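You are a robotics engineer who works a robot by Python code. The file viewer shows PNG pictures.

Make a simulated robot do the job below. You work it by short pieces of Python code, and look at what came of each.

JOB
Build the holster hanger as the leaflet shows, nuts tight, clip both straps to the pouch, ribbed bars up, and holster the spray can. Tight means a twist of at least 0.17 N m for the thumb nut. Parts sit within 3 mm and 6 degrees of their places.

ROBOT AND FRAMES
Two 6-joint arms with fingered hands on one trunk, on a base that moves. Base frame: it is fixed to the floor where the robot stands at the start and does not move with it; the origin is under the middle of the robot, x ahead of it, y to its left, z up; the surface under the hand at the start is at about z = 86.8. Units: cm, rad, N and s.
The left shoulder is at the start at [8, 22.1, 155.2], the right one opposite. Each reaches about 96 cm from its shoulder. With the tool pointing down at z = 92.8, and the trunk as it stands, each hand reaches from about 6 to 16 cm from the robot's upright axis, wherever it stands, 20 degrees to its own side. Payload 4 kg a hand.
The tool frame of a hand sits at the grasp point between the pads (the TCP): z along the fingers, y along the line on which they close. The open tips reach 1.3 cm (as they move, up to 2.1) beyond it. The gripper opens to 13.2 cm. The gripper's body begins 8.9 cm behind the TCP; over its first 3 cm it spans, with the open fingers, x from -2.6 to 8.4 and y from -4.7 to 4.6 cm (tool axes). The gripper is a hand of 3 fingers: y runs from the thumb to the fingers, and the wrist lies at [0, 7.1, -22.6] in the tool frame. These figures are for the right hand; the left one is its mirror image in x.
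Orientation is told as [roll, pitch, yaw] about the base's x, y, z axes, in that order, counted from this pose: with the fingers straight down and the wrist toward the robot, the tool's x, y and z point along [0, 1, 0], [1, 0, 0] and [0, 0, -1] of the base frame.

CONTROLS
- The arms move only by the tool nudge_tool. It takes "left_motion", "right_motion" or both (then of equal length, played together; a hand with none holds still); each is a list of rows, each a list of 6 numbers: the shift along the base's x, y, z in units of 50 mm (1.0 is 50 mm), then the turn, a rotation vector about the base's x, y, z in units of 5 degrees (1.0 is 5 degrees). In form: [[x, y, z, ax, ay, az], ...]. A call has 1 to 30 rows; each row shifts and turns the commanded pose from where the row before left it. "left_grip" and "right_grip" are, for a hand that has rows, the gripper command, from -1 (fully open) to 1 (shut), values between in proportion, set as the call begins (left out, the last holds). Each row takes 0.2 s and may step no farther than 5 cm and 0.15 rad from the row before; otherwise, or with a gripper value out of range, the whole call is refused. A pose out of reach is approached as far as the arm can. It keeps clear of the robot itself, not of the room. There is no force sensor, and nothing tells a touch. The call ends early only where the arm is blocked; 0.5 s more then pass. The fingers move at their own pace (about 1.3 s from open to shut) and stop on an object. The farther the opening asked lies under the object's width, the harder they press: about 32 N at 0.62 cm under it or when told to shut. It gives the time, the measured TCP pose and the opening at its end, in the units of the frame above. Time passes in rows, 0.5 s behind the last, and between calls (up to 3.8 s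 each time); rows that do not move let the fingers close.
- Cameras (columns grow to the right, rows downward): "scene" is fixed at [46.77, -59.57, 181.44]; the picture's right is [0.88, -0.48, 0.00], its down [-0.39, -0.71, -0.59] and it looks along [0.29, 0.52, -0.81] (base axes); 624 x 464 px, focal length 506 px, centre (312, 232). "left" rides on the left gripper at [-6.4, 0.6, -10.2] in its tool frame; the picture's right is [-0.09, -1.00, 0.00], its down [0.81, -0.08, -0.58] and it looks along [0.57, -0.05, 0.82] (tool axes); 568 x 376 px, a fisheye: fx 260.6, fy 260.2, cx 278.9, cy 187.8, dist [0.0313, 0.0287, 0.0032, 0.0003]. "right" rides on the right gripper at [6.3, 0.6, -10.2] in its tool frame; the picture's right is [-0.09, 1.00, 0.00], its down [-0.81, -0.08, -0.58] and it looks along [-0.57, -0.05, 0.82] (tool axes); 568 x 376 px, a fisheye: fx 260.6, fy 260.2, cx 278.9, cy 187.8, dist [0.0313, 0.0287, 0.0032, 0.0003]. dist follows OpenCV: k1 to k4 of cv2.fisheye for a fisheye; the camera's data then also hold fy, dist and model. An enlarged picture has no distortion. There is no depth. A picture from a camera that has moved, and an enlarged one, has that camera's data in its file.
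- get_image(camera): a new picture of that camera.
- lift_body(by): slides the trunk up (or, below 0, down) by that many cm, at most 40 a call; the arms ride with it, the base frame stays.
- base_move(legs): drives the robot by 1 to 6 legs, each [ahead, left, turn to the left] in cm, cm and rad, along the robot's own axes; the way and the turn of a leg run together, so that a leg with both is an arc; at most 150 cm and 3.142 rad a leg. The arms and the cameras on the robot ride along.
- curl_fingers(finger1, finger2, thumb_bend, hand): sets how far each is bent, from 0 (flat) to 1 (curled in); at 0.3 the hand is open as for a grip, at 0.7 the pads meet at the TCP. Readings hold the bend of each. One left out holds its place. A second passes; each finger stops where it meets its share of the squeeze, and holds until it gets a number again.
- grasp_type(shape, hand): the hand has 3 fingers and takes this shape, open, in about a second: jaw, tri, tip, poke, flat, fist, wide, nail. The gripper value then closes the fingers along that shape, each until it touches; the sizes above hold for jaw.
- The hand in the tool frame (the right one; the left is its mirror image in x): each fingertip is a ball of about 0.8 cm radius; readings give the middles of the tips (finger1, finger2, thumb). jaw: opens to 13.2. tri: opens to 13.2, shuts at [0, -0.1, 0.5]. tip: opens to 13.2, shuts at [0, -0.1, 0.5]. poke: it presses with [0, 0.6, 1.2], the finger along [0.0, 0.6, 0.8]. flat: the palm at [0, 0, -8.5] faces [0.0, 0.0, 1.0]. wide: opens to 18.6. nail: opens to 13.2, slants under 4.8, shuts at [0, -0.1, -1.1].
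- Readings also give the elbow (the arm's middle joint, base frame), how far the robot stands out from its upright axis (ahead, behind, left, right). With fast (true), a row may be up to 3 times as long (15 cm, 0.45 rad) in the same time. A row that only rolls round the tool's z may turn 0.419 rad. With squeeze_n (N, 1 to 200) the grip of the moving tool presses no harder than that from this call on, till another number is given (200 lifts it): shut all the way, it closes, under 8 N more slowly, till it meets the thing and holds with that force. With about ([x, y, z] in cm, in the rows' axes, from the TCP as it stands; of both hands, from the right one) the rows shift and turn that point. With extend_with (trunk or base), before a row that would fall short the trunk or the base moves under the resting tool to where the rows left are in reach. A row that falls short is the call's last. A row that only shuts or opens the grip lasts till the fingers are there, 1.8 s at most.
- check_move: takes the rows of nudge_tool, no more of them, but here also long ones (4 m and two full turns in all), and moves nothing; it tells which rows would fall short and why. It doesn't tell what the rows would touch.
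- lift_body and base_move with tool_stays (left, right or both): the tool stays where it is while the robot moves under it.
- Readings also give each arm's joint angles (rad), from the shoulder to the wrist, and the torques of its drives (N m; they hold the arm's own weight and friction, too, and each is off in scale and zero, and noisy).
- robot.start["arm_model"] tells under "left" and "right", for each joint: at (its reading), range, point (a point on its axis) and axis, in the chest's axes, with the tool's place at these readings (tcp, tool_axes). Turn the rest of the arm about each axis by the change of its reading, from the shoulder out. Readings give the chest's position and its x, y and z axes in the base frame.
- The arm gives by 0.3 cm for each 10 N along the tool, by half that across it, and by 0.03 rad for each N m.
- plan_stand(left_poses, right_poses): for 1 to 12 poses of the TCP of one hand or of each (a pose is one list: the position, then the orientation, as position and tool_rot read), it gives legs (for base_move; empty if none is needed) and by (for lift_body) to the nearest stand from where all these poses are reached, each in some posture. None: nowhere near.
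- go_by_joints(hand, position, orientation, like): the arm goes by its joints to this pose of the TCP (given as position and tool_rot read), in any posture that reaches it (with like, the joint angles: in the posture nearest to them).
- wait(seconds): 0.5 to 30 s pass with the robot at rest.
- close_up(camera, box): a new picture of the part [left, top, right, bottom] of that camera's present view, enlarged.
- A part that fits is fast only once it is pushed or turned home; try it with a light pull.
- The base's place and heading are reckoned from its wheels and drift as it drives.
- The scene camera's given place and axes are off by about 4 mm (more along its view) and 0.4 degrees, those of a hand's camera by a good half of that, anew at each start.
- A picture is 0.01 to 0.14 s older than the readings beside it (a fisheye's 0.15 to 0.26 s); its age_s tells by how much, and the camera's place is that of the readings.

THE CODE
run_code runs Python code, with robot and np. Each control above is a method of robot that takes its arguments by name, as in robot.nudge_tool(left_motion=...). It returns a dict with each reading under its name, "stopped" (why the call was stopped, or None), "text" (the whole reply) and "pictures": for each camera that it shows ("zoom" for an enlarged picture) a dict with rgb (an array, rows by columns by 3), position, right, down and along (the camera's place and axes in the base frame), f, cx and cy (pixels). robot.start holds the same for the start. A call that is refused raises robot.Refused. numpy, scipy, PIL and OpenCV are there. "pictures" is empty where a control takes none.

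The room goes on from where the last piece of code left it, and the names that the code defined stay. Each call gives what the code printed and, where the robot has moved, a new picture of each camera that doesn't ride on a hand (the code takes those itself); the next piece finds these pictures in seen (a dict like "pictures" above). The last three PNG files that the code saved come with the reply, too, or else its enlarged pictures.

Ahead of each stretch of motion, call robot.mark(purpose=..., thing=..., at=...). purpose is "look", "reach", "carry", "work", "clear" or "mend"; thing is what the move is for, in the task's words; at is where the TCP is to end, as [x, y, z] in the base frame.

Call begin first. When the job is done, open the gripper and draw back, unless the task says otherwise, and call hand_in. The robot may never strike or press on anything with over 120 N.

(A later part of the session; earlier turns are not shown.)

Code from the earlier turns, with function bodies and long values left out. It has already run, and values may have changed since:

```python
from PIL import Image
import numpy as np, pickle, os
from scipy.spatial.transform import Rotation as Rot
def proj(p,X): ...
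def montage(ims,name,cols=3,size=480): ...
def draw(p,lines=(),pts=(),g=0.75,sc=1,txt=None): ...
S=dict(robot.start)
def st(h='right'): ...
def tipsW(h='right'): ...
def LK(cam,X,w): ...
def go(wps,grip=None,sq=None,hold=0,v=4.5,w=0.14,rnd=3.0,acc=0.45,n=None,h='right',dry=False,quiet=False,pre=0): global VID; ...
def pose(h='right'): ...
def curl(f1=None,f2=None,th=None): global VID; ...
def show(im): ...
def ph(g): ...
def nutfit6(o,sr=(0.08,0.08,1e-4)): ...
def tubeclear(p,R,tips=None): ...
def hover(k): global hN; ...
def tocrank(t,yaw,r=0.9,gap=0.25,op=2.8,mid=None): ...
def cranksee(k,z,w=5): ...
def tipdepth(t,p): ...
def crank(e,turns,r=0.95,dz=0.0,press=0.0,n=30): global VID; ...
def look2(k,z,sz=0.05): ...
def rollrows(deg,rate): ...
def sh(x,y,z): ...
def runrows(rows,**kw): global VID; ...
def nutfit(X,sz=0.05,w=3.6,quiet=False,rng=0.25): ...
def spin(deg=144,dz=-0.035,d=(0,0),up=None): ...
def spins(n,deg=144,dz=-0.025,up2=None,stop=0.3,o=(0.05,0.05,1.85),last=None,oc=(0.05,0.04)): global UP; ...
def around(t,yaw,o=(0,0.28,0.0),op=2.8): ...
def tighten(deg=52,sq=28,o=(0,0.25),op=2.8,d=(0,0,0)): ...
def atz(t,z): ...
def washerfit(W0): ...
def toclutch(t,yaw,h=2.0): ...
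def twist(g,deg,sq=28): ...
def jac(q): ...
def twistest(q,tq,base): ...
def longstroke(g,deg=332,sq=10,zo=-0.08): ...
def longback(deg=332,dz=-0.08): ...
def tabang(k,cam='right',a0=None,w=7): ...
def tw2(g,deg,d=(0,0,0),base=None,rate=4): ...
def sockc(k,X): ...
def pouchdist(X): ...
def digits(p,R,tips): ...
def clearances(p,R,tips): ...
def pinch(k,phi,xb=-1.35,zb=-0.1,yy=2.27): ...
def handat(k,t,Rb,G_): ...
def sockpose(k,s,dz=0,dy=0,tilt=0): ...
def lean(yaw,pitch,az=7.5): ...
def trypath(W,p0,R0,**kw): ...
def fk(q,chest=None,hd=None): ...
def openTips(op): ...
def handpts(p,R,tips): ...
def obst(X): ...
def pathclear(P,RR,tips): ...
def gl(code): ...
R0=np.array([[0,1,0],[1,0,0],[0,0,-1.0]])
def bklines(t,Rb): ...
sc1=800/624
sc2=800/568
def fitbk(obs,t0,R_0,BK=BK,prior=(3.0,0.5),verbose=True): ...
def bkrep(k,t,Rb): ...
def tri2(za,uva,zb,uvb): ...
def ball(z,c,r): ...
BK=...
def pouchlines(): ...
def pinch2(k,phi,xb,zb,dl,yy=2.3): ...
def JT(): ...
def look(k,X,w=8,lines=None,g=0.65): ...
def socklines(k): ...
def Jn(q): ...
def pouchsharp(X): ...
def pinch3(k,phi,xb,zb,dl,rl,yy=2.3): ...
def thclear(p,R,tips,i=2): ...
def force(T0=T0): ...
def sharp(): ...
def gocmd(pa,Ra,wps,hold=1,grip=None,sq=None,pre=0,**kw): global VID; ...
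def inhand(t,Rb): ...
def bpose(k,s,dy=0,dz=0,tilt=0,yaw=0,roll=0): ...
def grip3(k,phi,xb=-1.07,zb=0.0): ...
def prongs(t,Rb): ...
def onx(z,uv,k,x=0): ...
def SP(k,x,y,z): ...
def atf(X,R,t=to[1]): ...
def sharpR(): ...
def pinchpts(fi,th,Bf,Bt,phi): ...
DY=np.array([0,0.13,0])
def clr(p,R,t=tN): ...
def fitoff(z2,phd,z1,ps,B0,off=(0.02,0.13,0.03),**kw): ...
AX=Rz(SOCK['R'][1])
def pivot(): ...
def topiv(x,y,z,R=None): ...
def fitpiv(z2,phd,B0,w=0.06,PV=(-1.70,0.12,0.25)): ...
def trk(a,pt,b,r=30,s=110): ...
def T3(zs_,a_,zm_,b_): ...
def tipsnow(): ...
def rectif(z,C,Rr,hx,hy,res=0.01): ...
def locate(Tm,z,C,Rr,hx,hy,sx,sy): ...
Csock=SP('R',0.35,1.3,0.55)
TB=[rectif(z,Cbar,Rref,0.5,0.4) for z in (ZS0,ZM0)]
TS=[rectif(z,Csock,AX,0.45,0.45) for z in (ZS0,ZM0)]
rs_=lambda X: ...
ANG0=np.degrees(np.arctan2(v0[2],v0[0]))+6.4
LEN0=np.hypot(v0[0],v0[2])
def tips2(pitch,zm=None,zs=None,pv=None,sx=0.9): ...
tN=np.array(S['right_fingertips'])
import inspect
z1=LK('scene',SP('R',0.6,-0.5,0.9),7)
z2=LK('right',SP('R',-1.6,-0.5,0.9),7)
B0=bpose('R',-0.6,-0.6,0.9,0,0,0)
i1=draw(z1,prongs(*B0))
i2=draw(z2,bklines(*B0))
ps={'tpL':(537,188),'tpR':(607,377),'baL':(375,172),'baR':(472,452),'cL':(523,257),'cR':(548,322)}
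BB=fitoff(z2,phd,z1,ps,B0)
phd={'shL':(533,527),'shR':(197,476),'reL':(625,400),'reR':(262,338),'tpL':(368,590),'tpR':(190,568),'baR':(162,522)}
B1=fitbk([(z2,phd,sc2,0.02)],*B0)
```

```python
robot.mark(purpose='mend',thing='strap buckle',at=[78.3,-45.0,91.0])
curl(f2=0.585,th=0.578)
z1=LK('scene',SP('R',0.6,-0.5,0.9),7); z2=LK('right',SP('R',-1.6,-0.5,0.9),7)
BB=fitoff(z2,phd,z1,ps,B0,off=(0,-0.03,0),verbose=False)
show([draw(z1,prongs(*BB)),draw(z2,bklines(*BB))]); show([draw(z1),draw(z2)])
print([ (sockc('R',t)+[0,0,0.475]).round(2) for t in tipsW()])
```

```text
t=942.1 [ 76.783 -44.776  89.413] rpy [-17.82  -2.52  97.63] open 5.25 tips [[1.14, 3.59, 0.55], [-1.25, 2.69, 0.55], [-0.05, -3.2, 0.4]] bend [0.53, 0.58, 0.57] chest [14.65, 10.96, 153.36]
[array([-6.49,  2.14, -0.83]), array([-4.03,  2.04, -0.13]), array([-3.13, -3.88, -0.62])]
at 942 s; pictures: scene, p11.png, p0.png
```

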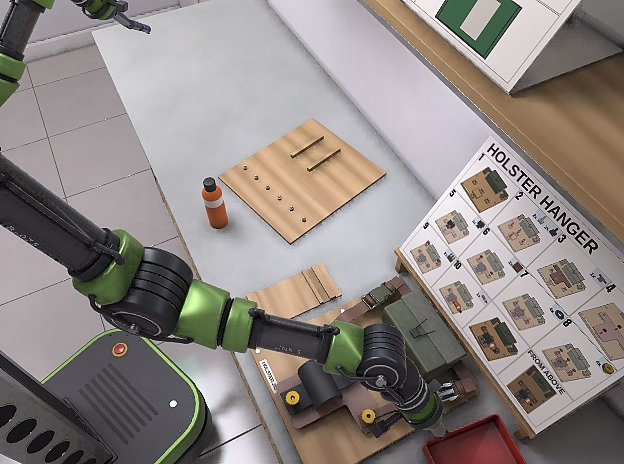

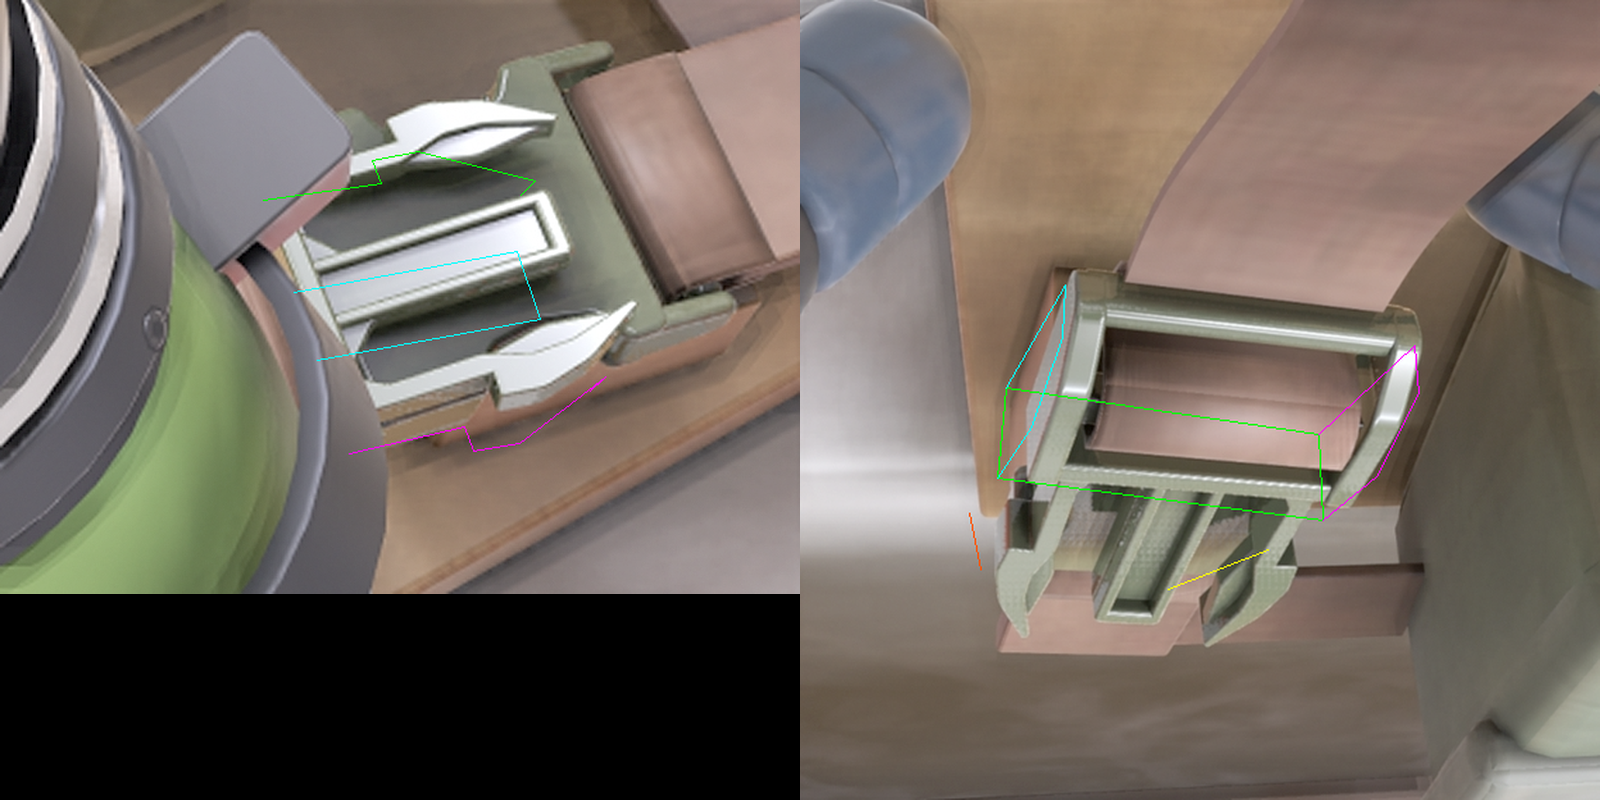

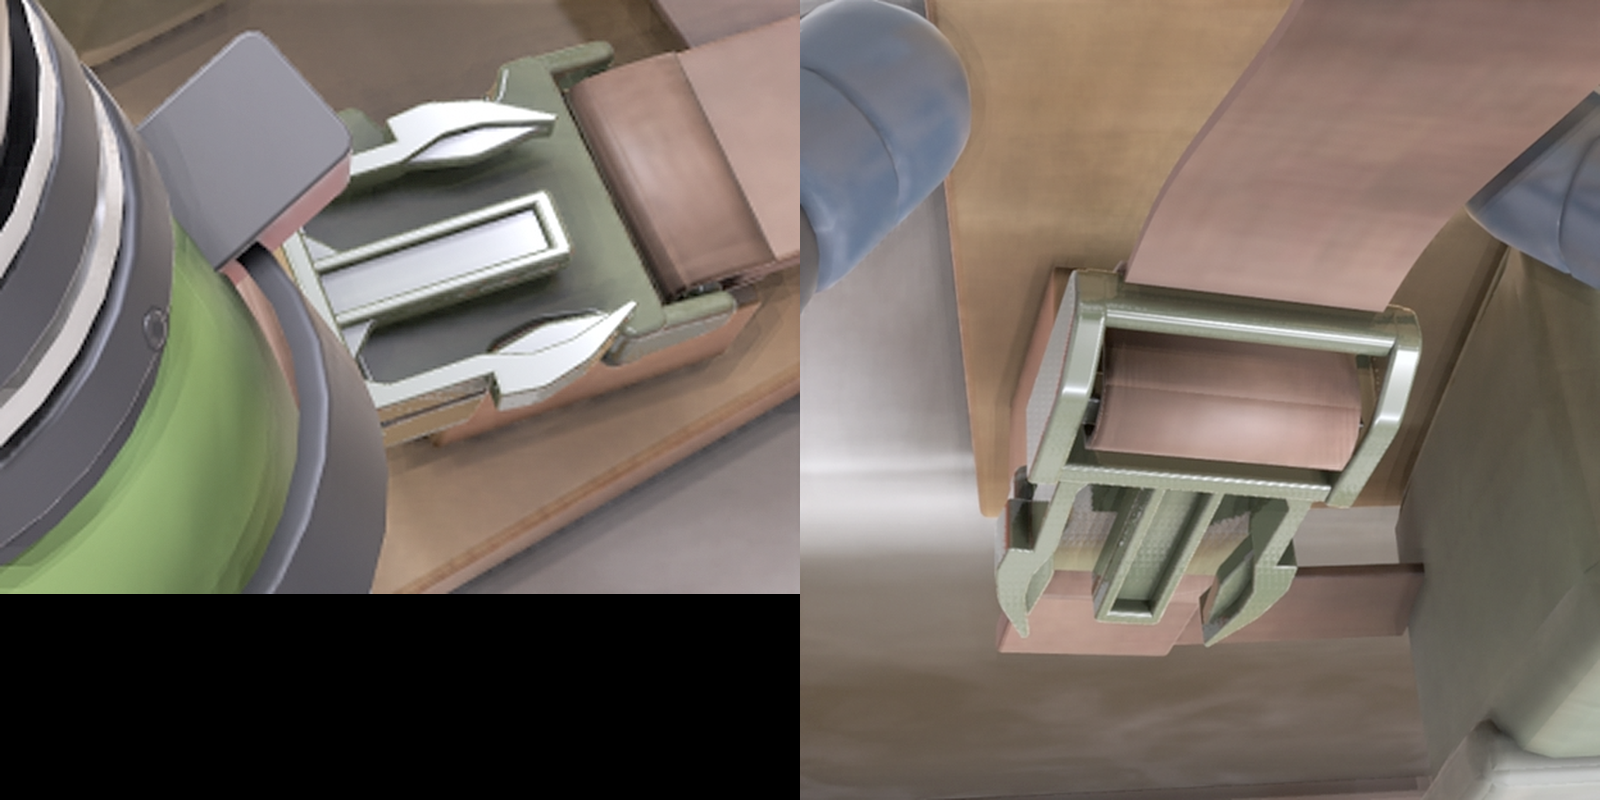

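```python
z1=LK('scene',SP('R',0.6,-0.5,0.9),7); z2=LK('right',SP('R',-1.4,-0.4,0.9),7)
show([draw(z1),draw(z2)])
phd={'shL':(543,506),'shR':(228,478),'reL':(620,345),'reR':(275,312),'tpL':(405,646),'tpR':(226,637),'baR':(200,548),'baL':(497,566),'cL':(359,623),'cR':(295,620)}
```

```text
at 942 s; pictures: p1.png
```

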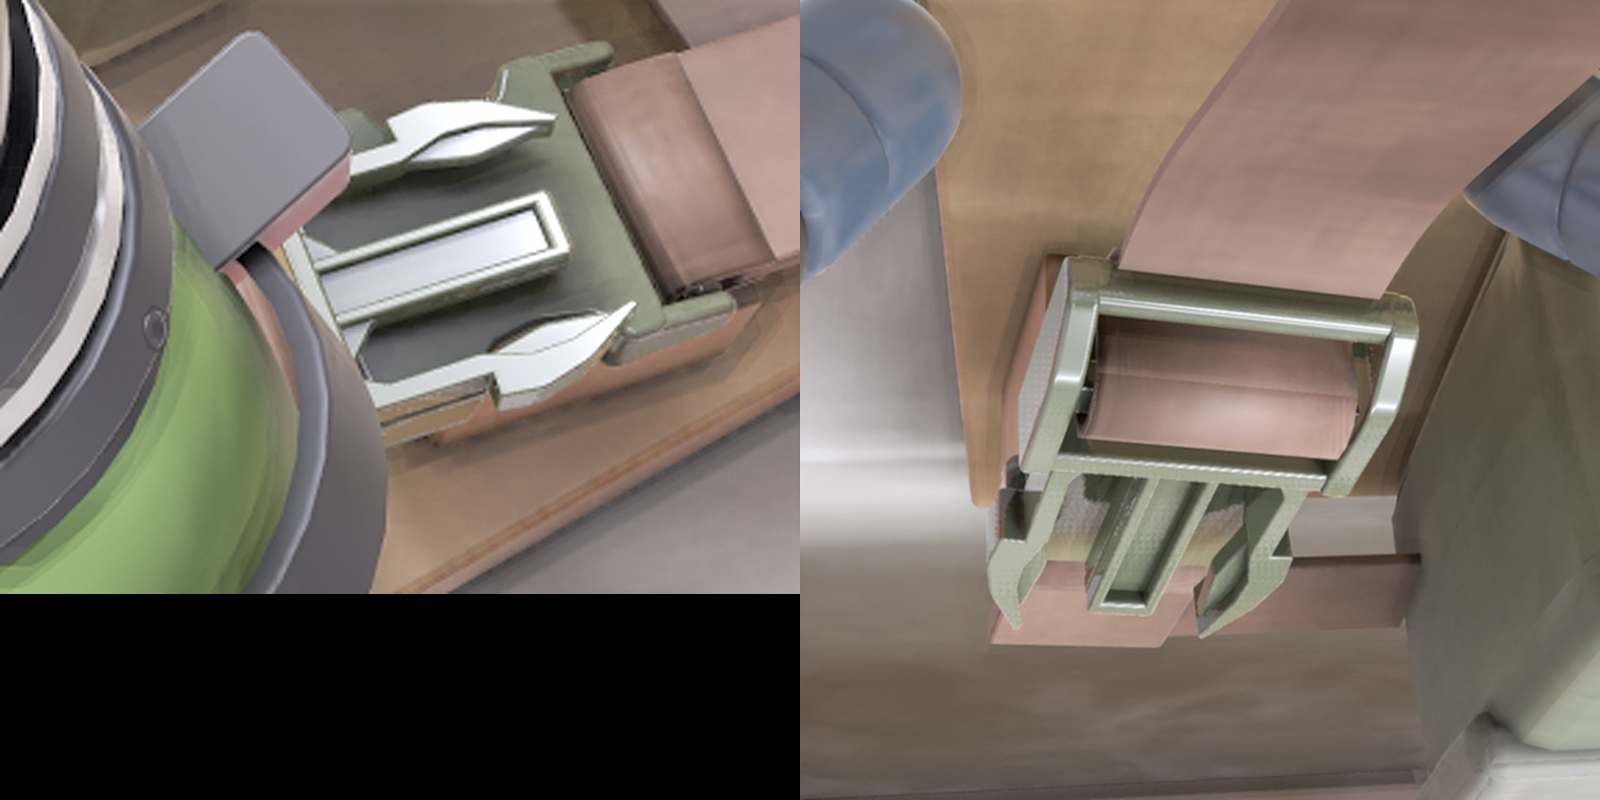

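```python
phd={'shL':(543,495),'shR':(220,468),'reL':(618,335),'reR':(272,298),'tpL':(400,638),'tpR':(218,629),'baR':(192,540),'baL':(492,558),'cL':(351,614),'cR':(288,611)}
ps={'tpL':(555,116),'tpR':(636,302),'baL':(388,120),'baR':(500,395),'cL':(545,191),'cR':(572,250)}
BB=fitoff(z2,phd,z1,ps,B0,off=(0,-0.03,0)); bkrep('R',*BB)
B1=fitbk([(z2,phd,sc2,0.02)],*BB); bkrep('R',*B1)
show([draw(z1,prongs(*BB)+bklines(*BB)),draw(z2,bklines(*BB)+prongs(*BB))])
for xb in (-1.2,-1.42,-1.6):
  for phi in (10,15,21,25):
    GH=pinchpts([-1.18,2.3,0.56],[0.02,-2.5,0.45],[xb,2.1,-0.04],[xb+0.04,-2.84,-0.09],phi)
    pg,Rg=handat('R',*BB,GH)
    tO=np.array([[1.14,3.59,0.55],[-1.25,2.69,0.55],[-0.05,-3.2,0.4]])
    print(xb,phi,pg.round(2),Rot.from_matrix(Rg@R0.T).as_euler('xyz',degrees=True).round(1),np.array(clr(pg,Rg,tO)),[(sockc('R',pg+Rg@t)+[0,0,0.475]).round(2) for t in tO])
```

```text
res [ 1.8  2.5 -0.3  3.9  0.  -2.4 -0.8 -2.7  1.  -1.2 -3.  -0.7  2.7  0.3  1.2  0.2  1.2 -0.3 -0.5 -0.4  1.6 -0.8  1.8  1.8  0.1 -2.   2.5  1.8 -1.7 -0.8 -1.4
  2.3]
R shoulder rel. slot [-0.22 -0.28  1.  ] roll -0.1 tilt 9.2 yaw -2.9 tips [array([2.88, 0.61, 1.49]), array([ 2.78, -1.49,  1.49])]
Traceback (most recent call last):
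  File "code404", line 4, in <module>
    B1=fitbk([(z2,phd,sc2,0.02)],*BB); bkrep('R',*B1)
  File "code325", line 12, in fitbk
    s_=least_squares(rs,np.zeros(6)); x=s_.x
  File "code325", line 10, in rs
    X=t0+x[:3]+Rb@BK[k]; o+=list((proj(z,X)[0]-np.array(uv)/sc)*np.linalg.norm(X-z['position'])/z['f']/wt_)
                  ~~^^^
KeyError: 'cL'
at 942 s; pictures: none, as the robot has not moved
```

```python
B1=fitbk([(z2,phd,sc2,0.02)],*BB,BK=BK); bkrep('R',*B1)
show([draw(z1,prongs(*BB)+bklines(*BB)),draw(z2,bklines(*BB)+prongs(*BB))])
for xb in (-1.2,-1.42,-1.6):
  for yb in (1.95,2.2):
   for phi in (15,23,32):
    GH=pinchpts([-1.18,2.3,0.56],[0.02,-2.5,0.45],[xb,yb,-0.04],[xb+0.04,yb-4.94,-0.09],phi)
    pg,Rg=handat('R',*BB,GH)
    tO=np.array([[1.14,3.59,0.55],[-1.25,2.69,0.55],[-0.05,-3.2,0.4]])
    print(xb,yb,phi,pg.round(2),Rot.from_matrix(Rg@R0.T).as_euler('xyz',degrees=True).round(1),np.array(clr(pg,Rg,tO)),[(sockc('R',pg+Rg@t)+[0,0,0.475]).round(2) for t in tO])
```

```text
res [ 0.5  2.8  0.1  3.5 -1.5 -1.7 -0.3 -2.6  0.3 -0.9 -2.8 -0.9  3.3 -0.1  0.1  0.5  0.8 -0.2 -0.6 -0.5]
R shoulder rel. slot [-0.08 -0.25  0.93] roll 0.2 tilt 9.5 yaw -3.0 tips [array([3.02, 0.64, 1.45]), array([ 2.91, -1.46,  1.44])]
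-1.2 1.95 15 [ 79.01 -45.09  90.49] [-23.9   4.2  88.6] [ 1.67 -0.16  6.18] [array([-3.62,  2.51, -0.26]), array([-1.32,  2.12,  0.77]), array([-1.33, -3.89,  0.85])]
-1.2 1.95 23 [ 78.98 -45.08  90.38] [-31.7   6.   87.8] [ 1.51 -0.1   6.18] [array([-3.46,  2.51, -0.58]), array([-1.32,  2.12,  0.77]), array([-1.35, -3.89,  0.88])]
-1.2 1.95 32 [ 78.98 -45.08  90.26] [-40.6   7.8  86.7] [ 1.29 -0.05  6.18] [array([-3.22,  2.5 , -0.9 ]), array([-1.32,  2.12,  0.76]), array([-1.38, -3.89,  0.9 ])]
-1.2 2.2 15 [ 79.07 -44.85  90.49] [-23.9   4.2  88.6] [ 1.6  -0.32  5.93] [array([-3.61,  2.76, -0.26]), array([-1.31,  2.37,  0.77]), array([-1.32, -3.64,  0.85])]
-1.2 2.2 23 [ 79.05 -44.84  90.38] [-31.7   6.   87.8] [ 1.43 -0.25  5.93] [array([-3.44,  2.76, -0.58]), array([-1.31,  2.37,  0.77]), array([-1.34, -3.64,  0.88])]
-1.2 2.2 32 [ 79.04 -44.84  90.26] [-40.6   7.8  86.7] [ 1.2  -0.2   5.93] [array([-3.21,  2.75, -0.9 ]), array([-1.31,  2.37,  0.76]), array([-1.36, -3.64,  0.9 ])]
-1.42 1.95 15 [ 78.8  -45.03  90.45] [-23.9   4.2  88.6] [1.87 0.   6.17] [array([-3.84,  2.52, -0.29]), array([-1.54,  2.13,  0.74]), array([-1.55, -3.88,  0.82])]
-1.42 1.95 23 [ 78.77 -45.02  90.35] [-31.7   6.   87.8] [1.71 0.07 6.17] [array([-3.67,  2.52, -0.61]), array([-1.54,  2.13,  0.73]), array([-1.57, -3.88,  0.84])]
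-1.42 1.95 32 [ 78.77 -45.02  90.23] [-40.6   7.8  86.7] [1.49 0.13 6.18] [array([-3.44,  2.51, -0.94]), array([-1.54,  2.13,  0.73]), array([-1.59, -3.88,  0.87])]
-1.42 2.2 15 [ 78.86 -44.79  90.45] [-23.9   4.2  88.6] [ 1.81 -0.12  5.92] [array([-3.83,  2.77, -0.29]), array([-1.52,  2.38,  0.74]), array([-1.53, -3.63,  0.82])]
-1.42 2.2 23 [ 78.84 -44.78  90.35] [-31.7   6.   87.8] [ 1.65 -0.09  5.92] [array([-3.66,  2.77, -0.61]), array([-1.52,  2.38,  0.73]), array([-1.55, -3.63,  0.84])]
-1.42 2.2 32 [ 78.83 -44.78  90.23] [-40.6   7.8  86.7] [ 1.41 -0.06  5.93] [array([-3.42,  2.76, -0.94]), array([-1.52,  2.38,  0.73]), array([-1.58, -3.63,  0.87])]
-1.6 1.95 15 [ 78.62 -44.98  90.42] [-23.9   4.2  88.6] [2.04 0.15 6.18] [array([-4.02,  2.53, -0.32]), array([-1.71,  2.14,  0.71]), array([-1.72, -3.87,  0.79])]
-1.6 1.95 23 [ 78.6  -44.98  90.32] [-31.7   6.   87.8] [1.88 0.22 6.18] [array([-3.85,  2.53, -0.64]), array([-1.71,  2.14,  0.7 ]), array([-1.74, -3.87,  0.81])]
-1.6 1.95 32 [ 78.59 -44.97  90.2 ] [-40.6   7.8  86.7] [1.66 0.24 6.18] [array([-3.61,  2.52, -0.96]), array([-1.71,  2.14,  0.7 ]), array([-1.77, -3.87,  0.84])]
-1.6 2.2 15 [ 78.69 -44.74  90.42] [-23.9   4.2  88.6] [1.98 0.01 5.93] [array([-4.  ,  2.78, -0.32]), array([-1.7 ,  2.39,  0.71]), array([-1.71, -3.62,  0.79])]
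-1.6 2.2 23 [ 78.67 -44.74  90.32] [-31.7   6.   87.8] [1.82 0.04 5.93] [array([-3.84,  2.78, -0.64]), array([-1.7 ,  2.39,  0.7 ]), array([-1.73, -3.62,  0.81])]
-1.6 2.2 32 [ 78.66 -44.73  90.2 ] [-40.6   7.8  86.7] [1.59 0.07 5.93] [array([-3.6 ,  2.77, -0.97]), array([-1.7 ,  2.39,  0.7 ]), array([-1.76, -3.62,  0.84])]
at 942 s; pictures: p2.png
```

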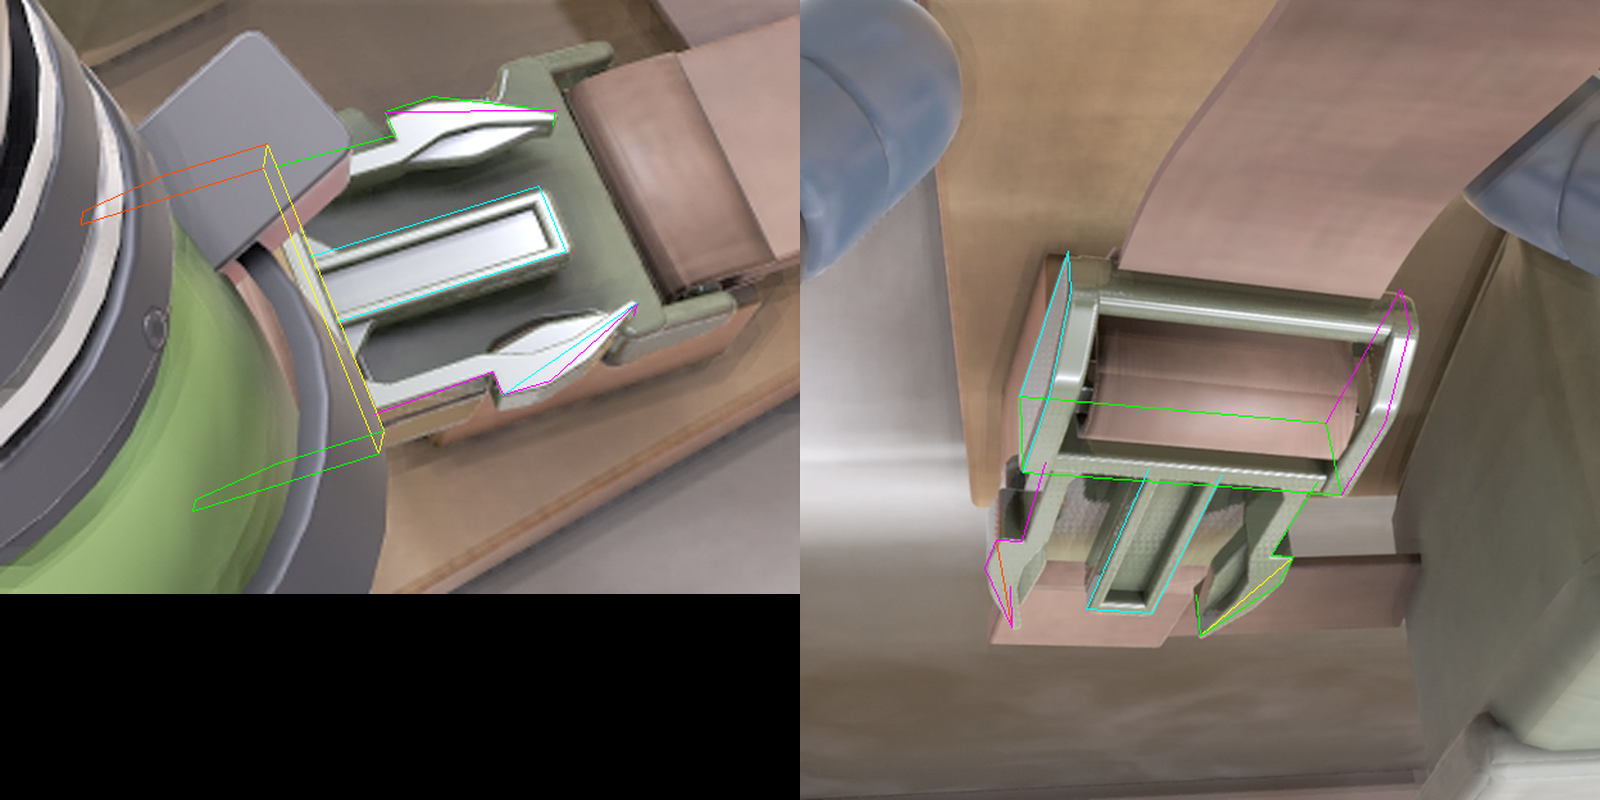

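```python
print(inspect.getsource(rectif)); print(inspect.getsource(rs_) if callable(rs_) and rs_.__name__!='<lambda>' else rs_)
print([t.shape for t in TB],[t.shape for t in TS],TB[0].dtype)
def vis(a):
    a=np.array(a,float); a=(a-a.min())/(a.max()-a.min()+1e-9)*255
    return Image.fromarray(a.astype(np.uint8)).convert('RGB')
C=BB[0]+BB[1]@[2.25,0,0.29]
ims=[vis(t) for t in list(TB)+list(TS)]+[vis(rectif(z1,C,BB[1],0.5,0.4)),vis(rectif(z2,C,BB[1],0.5,0.4))]
montage(ims,'tm.png',3,400)
for Tm,z in ((TB[0],z1),(TB[1],z2)):
    u,c=locate(Tm,z,C,BB[1],0.5,0.4,0.9,0.4); print(u,proj(z,C)[0],c)
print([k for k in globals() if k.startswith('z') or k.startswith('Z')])
```

```text
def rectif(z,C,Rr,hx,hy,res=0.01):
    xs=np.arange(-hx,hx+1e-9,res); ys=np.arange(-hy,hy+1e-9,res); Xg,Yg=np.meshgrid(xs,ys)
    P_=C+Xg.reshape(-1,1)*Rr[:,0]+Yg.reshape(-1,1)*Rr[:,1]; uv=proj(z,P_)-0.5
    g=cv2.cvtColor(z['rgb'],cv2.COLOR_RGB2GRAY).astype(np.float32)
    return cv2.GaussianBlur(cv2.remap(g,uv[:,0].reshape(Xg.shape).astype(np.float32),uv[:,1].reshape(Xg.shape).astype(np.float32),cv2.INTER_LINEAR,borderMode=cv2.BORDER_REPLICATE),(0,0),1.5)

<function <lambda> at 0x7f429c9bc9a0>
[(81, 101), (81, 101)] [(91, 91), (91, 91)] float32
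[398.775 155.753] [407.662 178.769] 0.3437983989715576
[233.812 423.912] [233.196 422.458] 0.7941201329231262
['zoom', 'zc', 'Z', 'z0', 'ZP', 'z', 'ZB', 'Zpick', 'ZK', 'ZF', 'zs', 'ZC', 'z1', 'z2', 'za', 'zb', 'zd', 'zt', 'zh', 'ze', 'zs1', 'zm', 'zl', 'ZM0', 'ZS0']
at 942 s; pictures: tm.png
```

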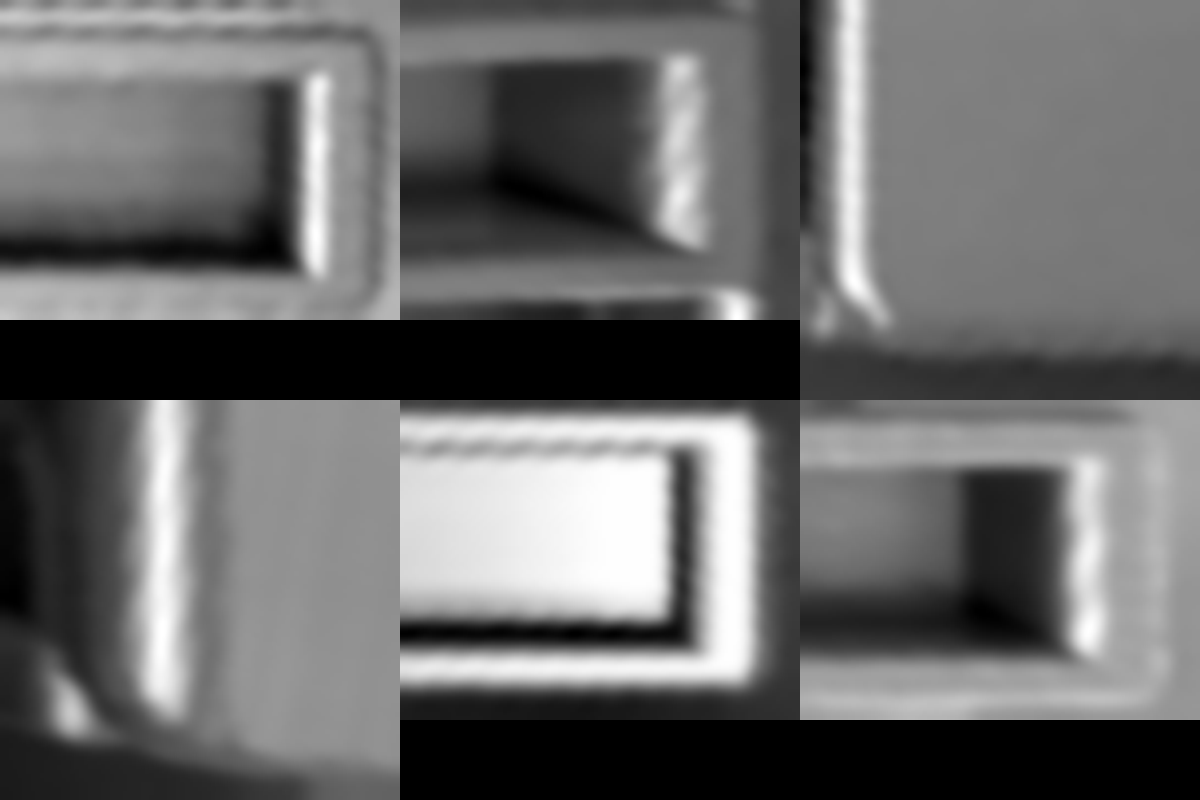

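```python
TBs=rectif(z1,BB[0]+BB[1]@[2.25-0.03,-0.058,0.29],BB[1],0.5,0.4)   # scene template while the top glints
GH=pinchpts([-1.18,2.3,0.56],[0.02,-2.5,0.45],[-1.42,1.97,-0.05],[-1.38,-2.97,-0.09],23)
pg,Rg=handat('R',*BB,GH)
wps=[(pg+AX@[-0.75,0.25,-0.15],Rg),(pg,Rg)]
P,RR,mg=go(wps,v=[1.0,0.45],w=0.06,rnd=0.4,dry=True)
tO=np.array(S['right_fingertips'])
for p_,R_ in zip(P,RR.as_matrix()):
    print(np.array(clr(p_,R_,tO)),[((p_+R_@t-BB[0])@BB[1]).round(2) for t in tO], min((p_+R_@t)[2] for t in tO).round(2))
```

```text
rows 9 margin 0.84 can 31.0 every row is in reach
[4.54 2.21 6.42] [array([-6.59,  2.11, -0.78]), array([-4.05,  2.14, -0.48]), array([-2.95, -3.74, -1.16])] 88.7
[4.41 2.1  6.39] [array([-6.46,  2.16, -0.8 ]), array([-3.93,  2.17, -0.46]), array([-2.88, -3.72, -1.08])] 88.7
[4.1  1.84 6.33] [array([-6.19,  2.28, -0.85]), array([-3.67,  2.24, -0.41]), array([-2.72, -3.68, -0.91])] 88.69
[3.72 1.53 6.25] [array([-5.83,  2.42, -0.9 ]), array([-3.34,  2.32, -0.34]), array([-2.53, -3.63, -0.7 ])] 88.7
[3.34 1.22 6.17] [array([-5.47,  2.56, -0.95]), array([-3.02,  2.4 , -0.26]), array([-2.35, -3.57, -0.49])] 88.7
[2.94 0.91 6.09] [array([-5.1 ,  2.69, -1.  ]), array([-2.69,  2.48, -0.18]), array([-2.18, -3.52, -0.28])] 88.72
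[2.54 0.63 6.05] [array([-4.71,  2.78, -1.05]), array([-2.35,  2.52, -0.12]), array([-2.  , -3.49, -0.09])] 88.72
[2.14 0.35 6.04] [array([-4.29,  2.78, -1.04]), array([-1.95,  2.5 , -0.06]), array([-1.67, -3.51,  0.01])] 88.8
[1.84 0.15 6.11] [array([-3.95,  2.69, -1.03]), array([-1.61,  2.41, -0.05]), array([-1.32, -3.6 ,  0.02])] 88.87
[1.71 0.05 6.15] [array([-3.8 ,  2.65, -1.02]), array([-1.46,  2.36, -0.04]), array([-1.17, -3.64,  0.03])] 88.9
at 942 s; pictures: scene
```

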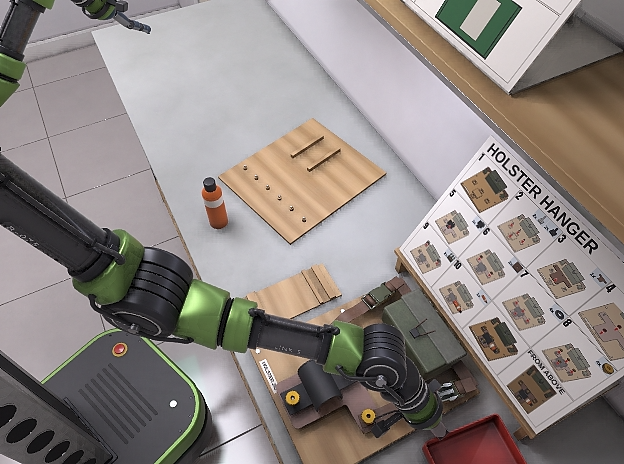

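```python
T0=JT()
go(wps,v=[1.0,0.45],w=0.06,rnd=0.4,hold=1)
st(); print(JT())
z1=LK('scene',SP('R',0.3,-0.4,0.9),7); z2=LK('right',SP('R',-0.6,-0.4,0.9),7)
tw=tipsW()
show([draw(z,prongs(*BB)+bklines(*BB)[:3]+[ball(z,c,r) for c,r in zip(tw,(0.84,0.84,0.93))]) for z in (z1,z2)]); show([draw(z1),draw(z2)])
print([((t-BB[0])@BB[1]).round(2) for t in tw])
```

```text
rows 10 margin 0.84 can 31.0 every row is in reach
t=944.5 at [ 78.75  -45.011  90.292] err [-0.03  -0.006 -0.051] rot err [-0.07 -0.07  0.24] yaw 88.0 open 5.25 chest z 153.36
t=944.5 [ 78.75  -45.011  90.292] rpy [-31.74   6.13  88.06] open 5.25 tips [[1.14, 3.59, 0.55], [-1.25, 2.69, 0.55], [-0.05, -3.2, 0.4]] bend [0.53, 0.58, 0.57] chest [14.63, 10.98, 153.36]
[-0.01 14.95 -0.51  6.87 -0.2   0.7  -0.01]
[array([-3.84,  2.63, -1.07]), array([-1.5 ,  2.35, -0.09]), array([-1.19, -3.65, -0.01])]
at 945 s; pictures: scene, p3.png, p4.png
```

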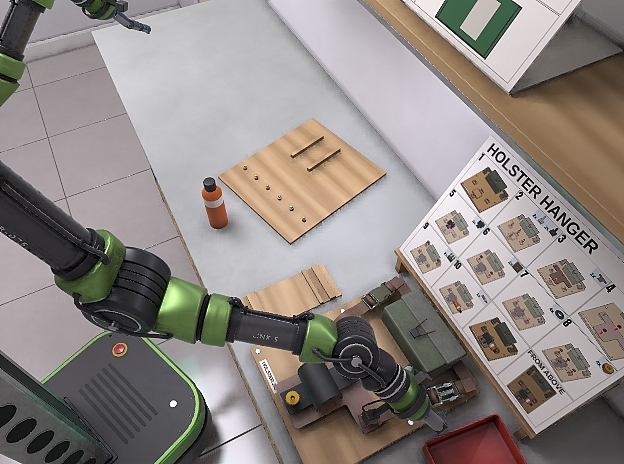

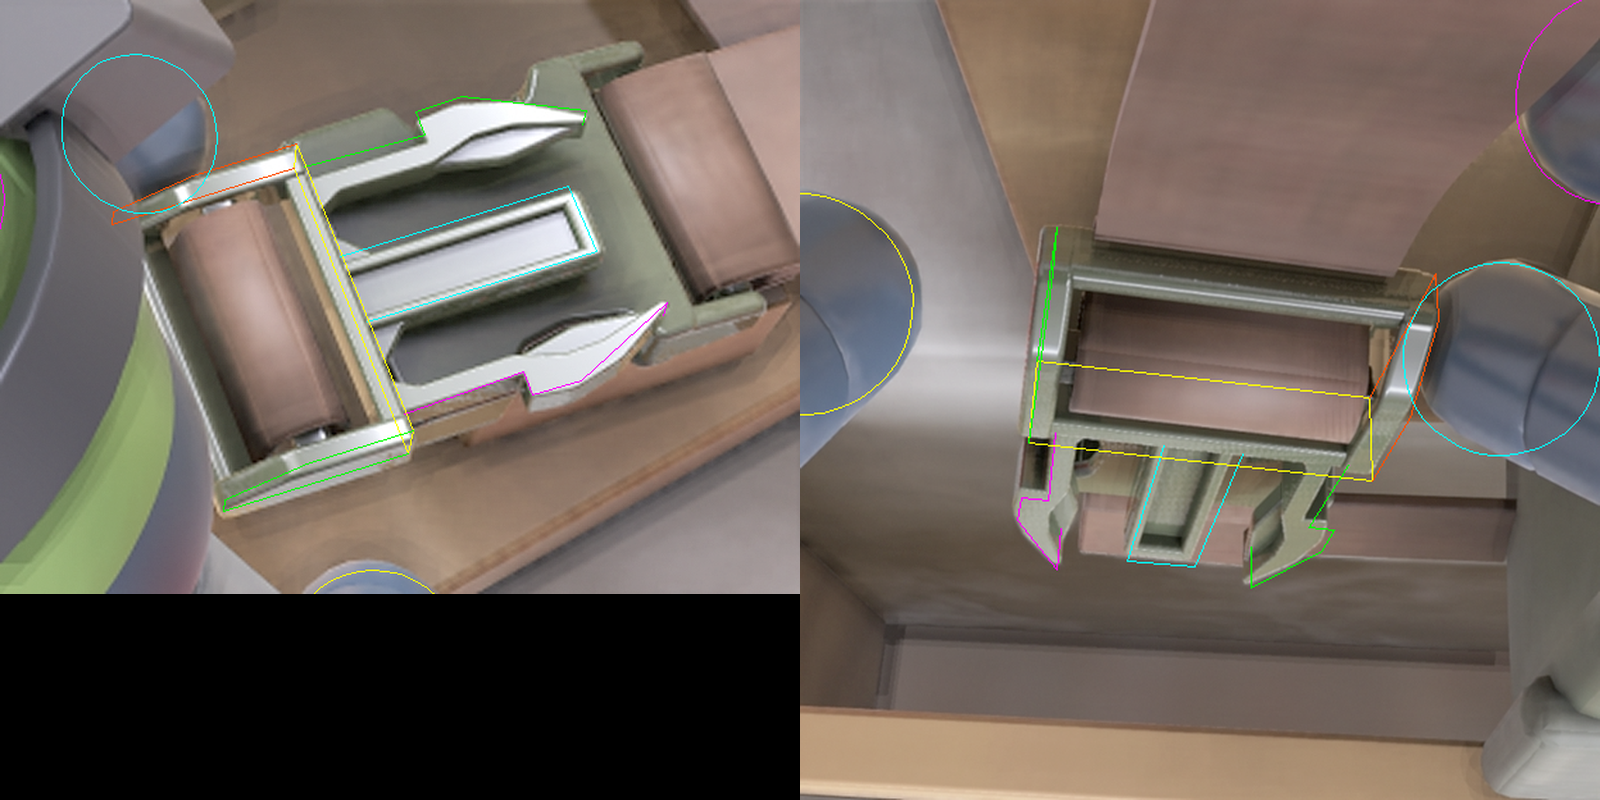

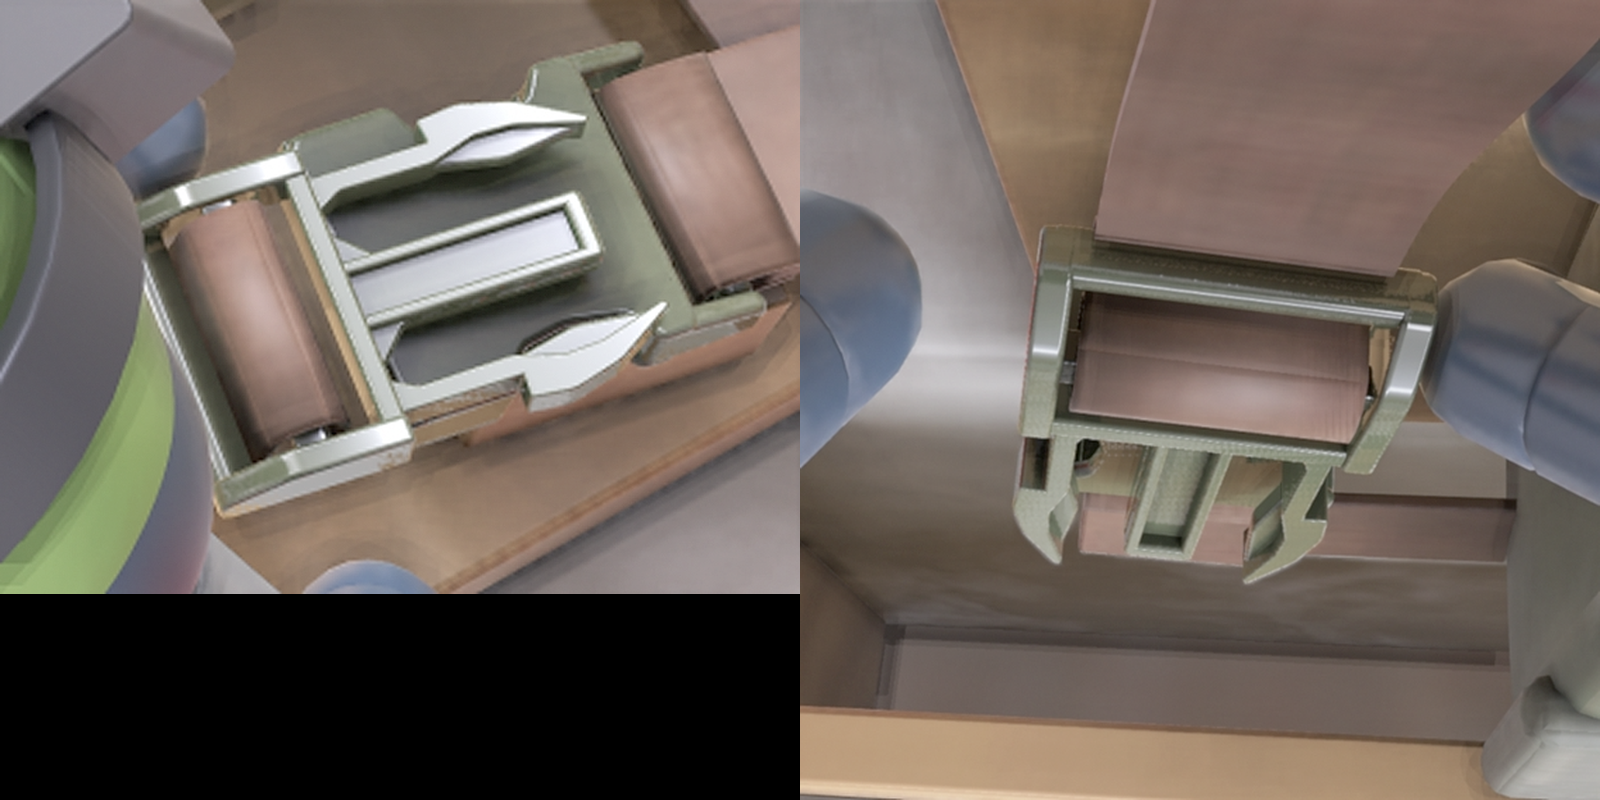

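```python
phd={'shL':(572,474),'shR':(222,435),'reL':(637,312),'reR':(240,262),'tpL':(445,584),'tpR':(260,564),'baR':(215,487),'baL':(527,520),'cL':(390,559),'cR':(326,554)}
ps={'tpL':(586,116),'tpR':(667,302),'baL':(418,121),'baR':(531,395),'cL':(576,191),'cR':(603,250),'shL':(295,151),'shR':(412,441),'reR':(219,505)}
for off in ((0,-0.03,0),(0,0.05,0),(0,-0.1,0)):
    b=fitoff(z2,phd,z1,ps,BB,off=off); bkrep('R',*b); print([((t-b[0])@b[1]).round(2) for t in tipsW()])
B1=fitbk([(z2,phd,sc2,0.02)],*BB,BK=BK); bkrep('R',*B1); print([((t-B1[0])@B1[1]).round(2) for t in tipsW()])
BB2=fitoff(z2,phd,z1,ps,BB,off=(0,0.0,0)); p,R=pose()
print([((p+R@np.array(t)-BB2[0])@BB2[1]).round(2) for t in ([-1.18,2.3,0.56],[0.02,-2.5,0.45],[-1.17,2.05,0.55],[0.0,-2.1,0.45])])
```

```text
res [ 1.4  0.3  0.2  1.2  1.9 -1.1  2.6  0.2  2.8 -0.6 -1.7  0.3  2.9  1.7  3.   0.9  2.5  1.3  0.3  0.4  0.9  1.2  1.3  3.6 -0.1 -0.1  2.   3.9 -2.4  1.2 -2.
  4.2  1.3 -1.3  2.6  0.7  2.8  3.3]
R shoulder rel. slot [-0.21 -0.31  0.9 ] roll -0.2 tilt 9.8 yaw -2.7 tips [array([2.89, 0.59, 1.42]), array([ 2.79, -1.51,  1.43])]
[array([-3.84,  2.66, -0.93]), array([-1.49,  2.38,  0.03]), array([-1.19, -3.62,  0.09])]
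res [-0.4 -0.  -1.1  0.5  0.1 -1.2  1.3 -0.2  1.1 -1.1 -3.2 -0.4  1.5  1.   1.2  0.6  0.8  0.7 -1.3 -0.2  0.3 -0.7  0.6  1.8 -0.7 -2.   1.3  2.  -3.  -0.7 -2.6
  2.4  0.8 -3.2  1.9 -1.2  2.1  1.3]
R shoulder rel. slot [-0.19 -0.34  0.88] roll -0.0 tilt 9.8 yaw -2.8 tips [array([2.92, 0.56, 1.41]), array([ 2.81, -1.54,  1.41])]
[array([-3.87,  2.69, -0.91]), array([-1.52,  2.41,  0.05]), array([-1.22, -3.59,  0.12])]
res [ 3.   0.5  1.4  1.8  3.4 -1.   3.7  0.7  4.3 -0.3 -0.4  0.9  4.1  2.3  4.5  1.2  3.9  1.7  1.7  0.9  1.4  2.8  1.9  5.2  0.4  1.5  2.6  5.5 -1.8  2.8 -1.4
  5.9  1.8  0.4  3.2  2.4  3.4  5.1]
R shoulder rel. slot [-0.24 -0.29  0.91] roll -0.3 tilt 9.8 yaw -2.7 tips [array([2.86, 0.62, 1.43]), array([ 2.76, -1.48,  1.44])]
[array([-3.82,  2.65, -0.94]), array([-1.47,  2.36,  0.02]), array([-1.17, -3.64,  0.06])]
res [-0.9  0.3 -1.1  0.3 -0.8 -0.7  1.  -0.2  1.3 -0.9 -2.6 -0.8  1.9  0.7  1.   0.9  1.1  0.7 -0.9 -0.3]
R shoulder rel. slot [-0.13 -0.34  0.86] roll 0.3 tilt 9.8 yaw -2.6 tips [array([2.97, 0.57, 1.4 ]), array([ 2.87, -1.53,  1.38])]
[array([-3.91,  2.69, -0.9 ]), array([-1.56,  2.41,  0.06]), array([-1.28, -3.59,  0.17])]
res [ 0.7  0.2 -0.3  1.   1.2 -1.2  2.1  0.1  2.1 -0.8 -2.3  0.   2.4  1.4  2.3  0.8  1.8  1.1 -0.3  0.2  0.6  0.5  1.   2.9 -0.3 -0.8  1.7  3.2 -2.6  0.5 -2.2
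  3.6  1.1 -2.   2.3  0.   2.5  2.6]
[array([-1.47,  2.  ,  0.03]), array([-1.42, -2.95, -0.02]), array([-1.42,  1.76,  0.05]), array([-1.5 , -2.56, -0.03])]
at 945 s; pictures: none, as the robot has not moved
```

```python
curl(f2=0.616,th=0.617)
z1=LK('scene',SP('R',0.3,-0.6,0.9),7); z2=LK('right',SP('R',-0.6,-0.6,0.9),7)
tw=tipsW(); print(np.linalg.norm(tw[1]-tw[2]))
show([draw(z1),draw(z2)])
```

```text
t=946.0 [ 78.77  -45.016  90.277] rpy [-31.74   6.13  88.06] open 4.57 tips [[1.14, 3.59, 0.55], [-1.23, 2.15, 0.49], [-0.03, -2.33, 0.46]] bend [0.53, 0.61, 0.61] chest [14.64, 10.98, 153.36]
4.6380275980205194
at 946 s; pictures: scene, p5.png
```

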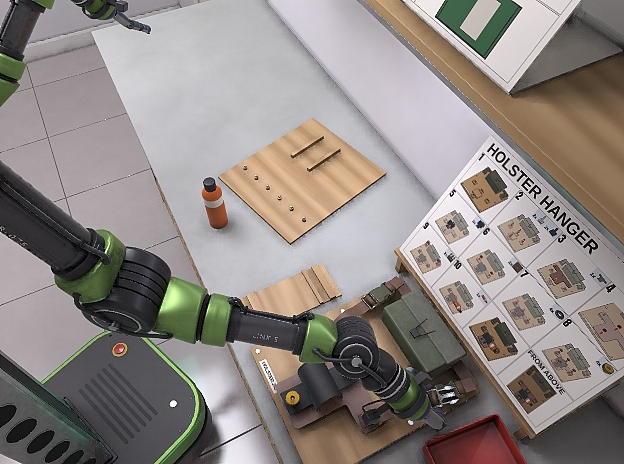

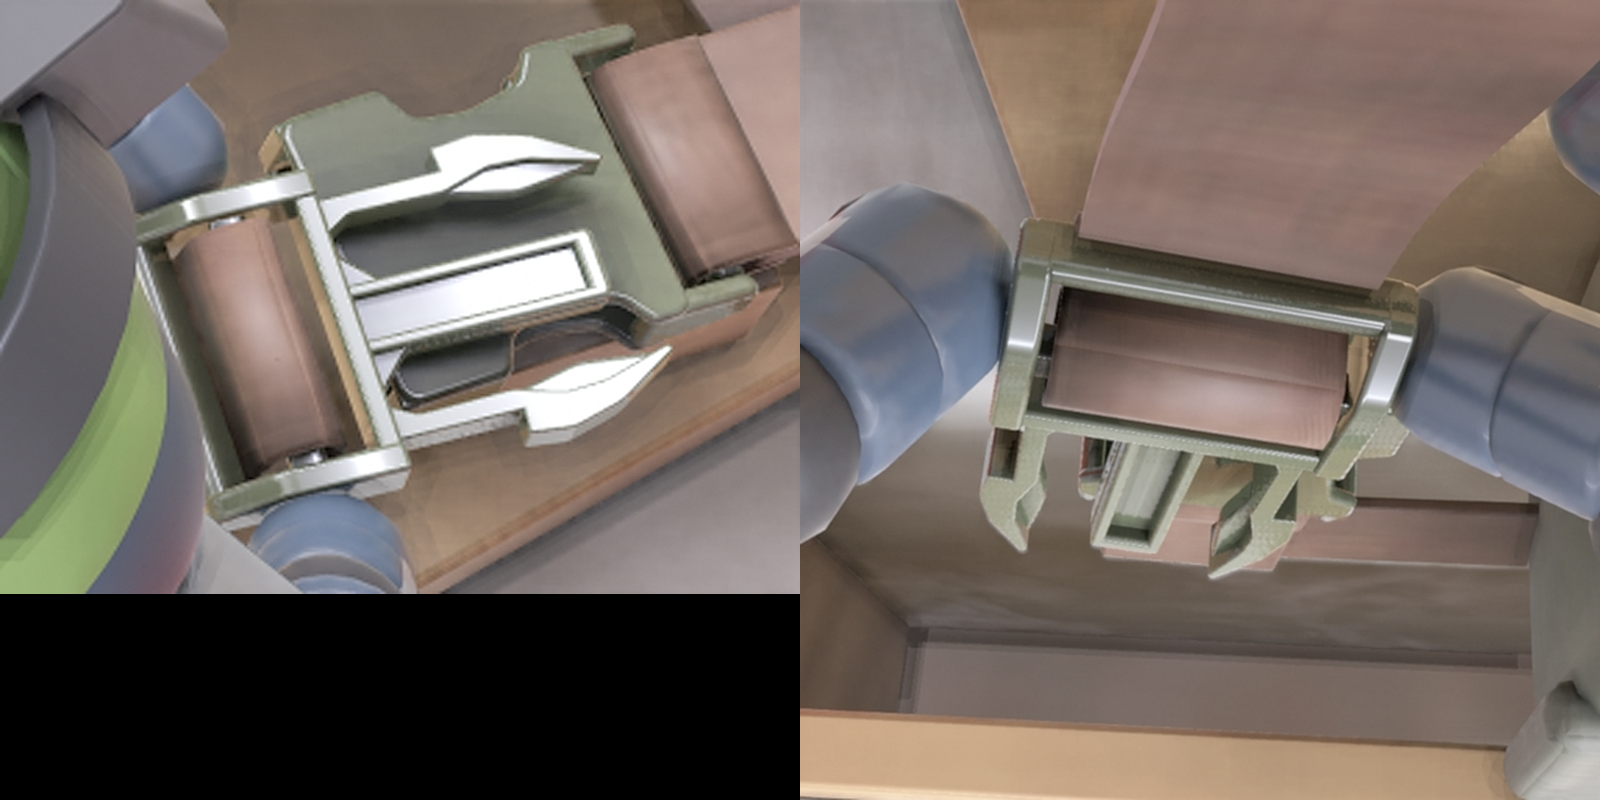

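```python
z1o,z2o=z1,z2
z1=LK('scene',SP('R',0.3,-0.6,0.9),7); z2=LK('right',SP('R',-0.6,-0.6,0.9),7)
phd={'shL':(545,480),'shR':(190,424),'reL':(618,322),'reR':(217,252),'tpL':(409,578),'tpR':(224,553),'baR':(181,477),'baL':(497,520),'cL':(356,552),'cR':(292,545)}
ps={'tpL':(600,156),'tpR':(671,347),'baL':(433,150),'baR':(527,431),'cL':(587,229),'cR':(610,290),'shL':(308,170),'shR':(410,468),'reR':(212,515)}
BB3=fitoff(z2o,phd,z1o,ps,BB2,off=(0,0.05,0)); bkrep('R',*BB3); print([((t-BB3[0])@BB3[1]).round(2) for t in tipsW()])
show([draw(z1,prongs(*BB3)+bklines(*BB3)[:3]),draw(z2,prongs(*BB3)+bklines(*BB3)[:3])])
C=BB3[0]+BB3[1]@[2.25,0,0.29]; print('bar',sockc('R',C)+[0,0,0.475],'pivot',pivot())
ua,ca=locate(TBs,z1,C,BB3[1],0.5,0.4,0.9,0.4); ub,cb=locate(TB[1],z2,C,BB3[1],0.5,0.4,0.9,0.4); print(ca,cb,T3(z1,ua,z2,ub))
print(S['time_s'],S['right_fingertips'])
```

```text
res [-0.5 -0.6  0.7  1.5  0.6 -0.9  2.9  1.1  2.  -0.4 -2.5 -0.8  2.9  0.5  1.   0.9  1.3  1.3 -0.9  0.1  1.2 -0.4  1.2  2.2 -0.8 -1.7  2.7  2.5 -2.7  0.  -2.2
  3.   0.6 -1.8  1.   0.   1.   4.4]
R shoulder rel. slot [-0.28 -0.8   0.91] roll 1.1 tilt 8.5 yaw -6.1 tips [array([ 2.88, -0.09,  1.39]), array([ 2.66, -2.18,  1.35])]
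[array([-3.95,  2.92, -1.09]), array([-1.49,  2.27,  0.02]), array([-1.21, -2.36, -0.06])]
bar [ 1.894 -1.043  1.533] pivot [-1.603 -0.71   0.69 ]
0.9660472869873047 0.7838596701622009 (array([ 1.842, -1.048,  1.561]), np.float64(0.03131612127376245))
946.0 [[1.14, 3.59, 0.55], [-1.23, 2.15, 0.49], [-0.03, -2.33, 0.46]]
at 946 s; pictures: p6.png
```

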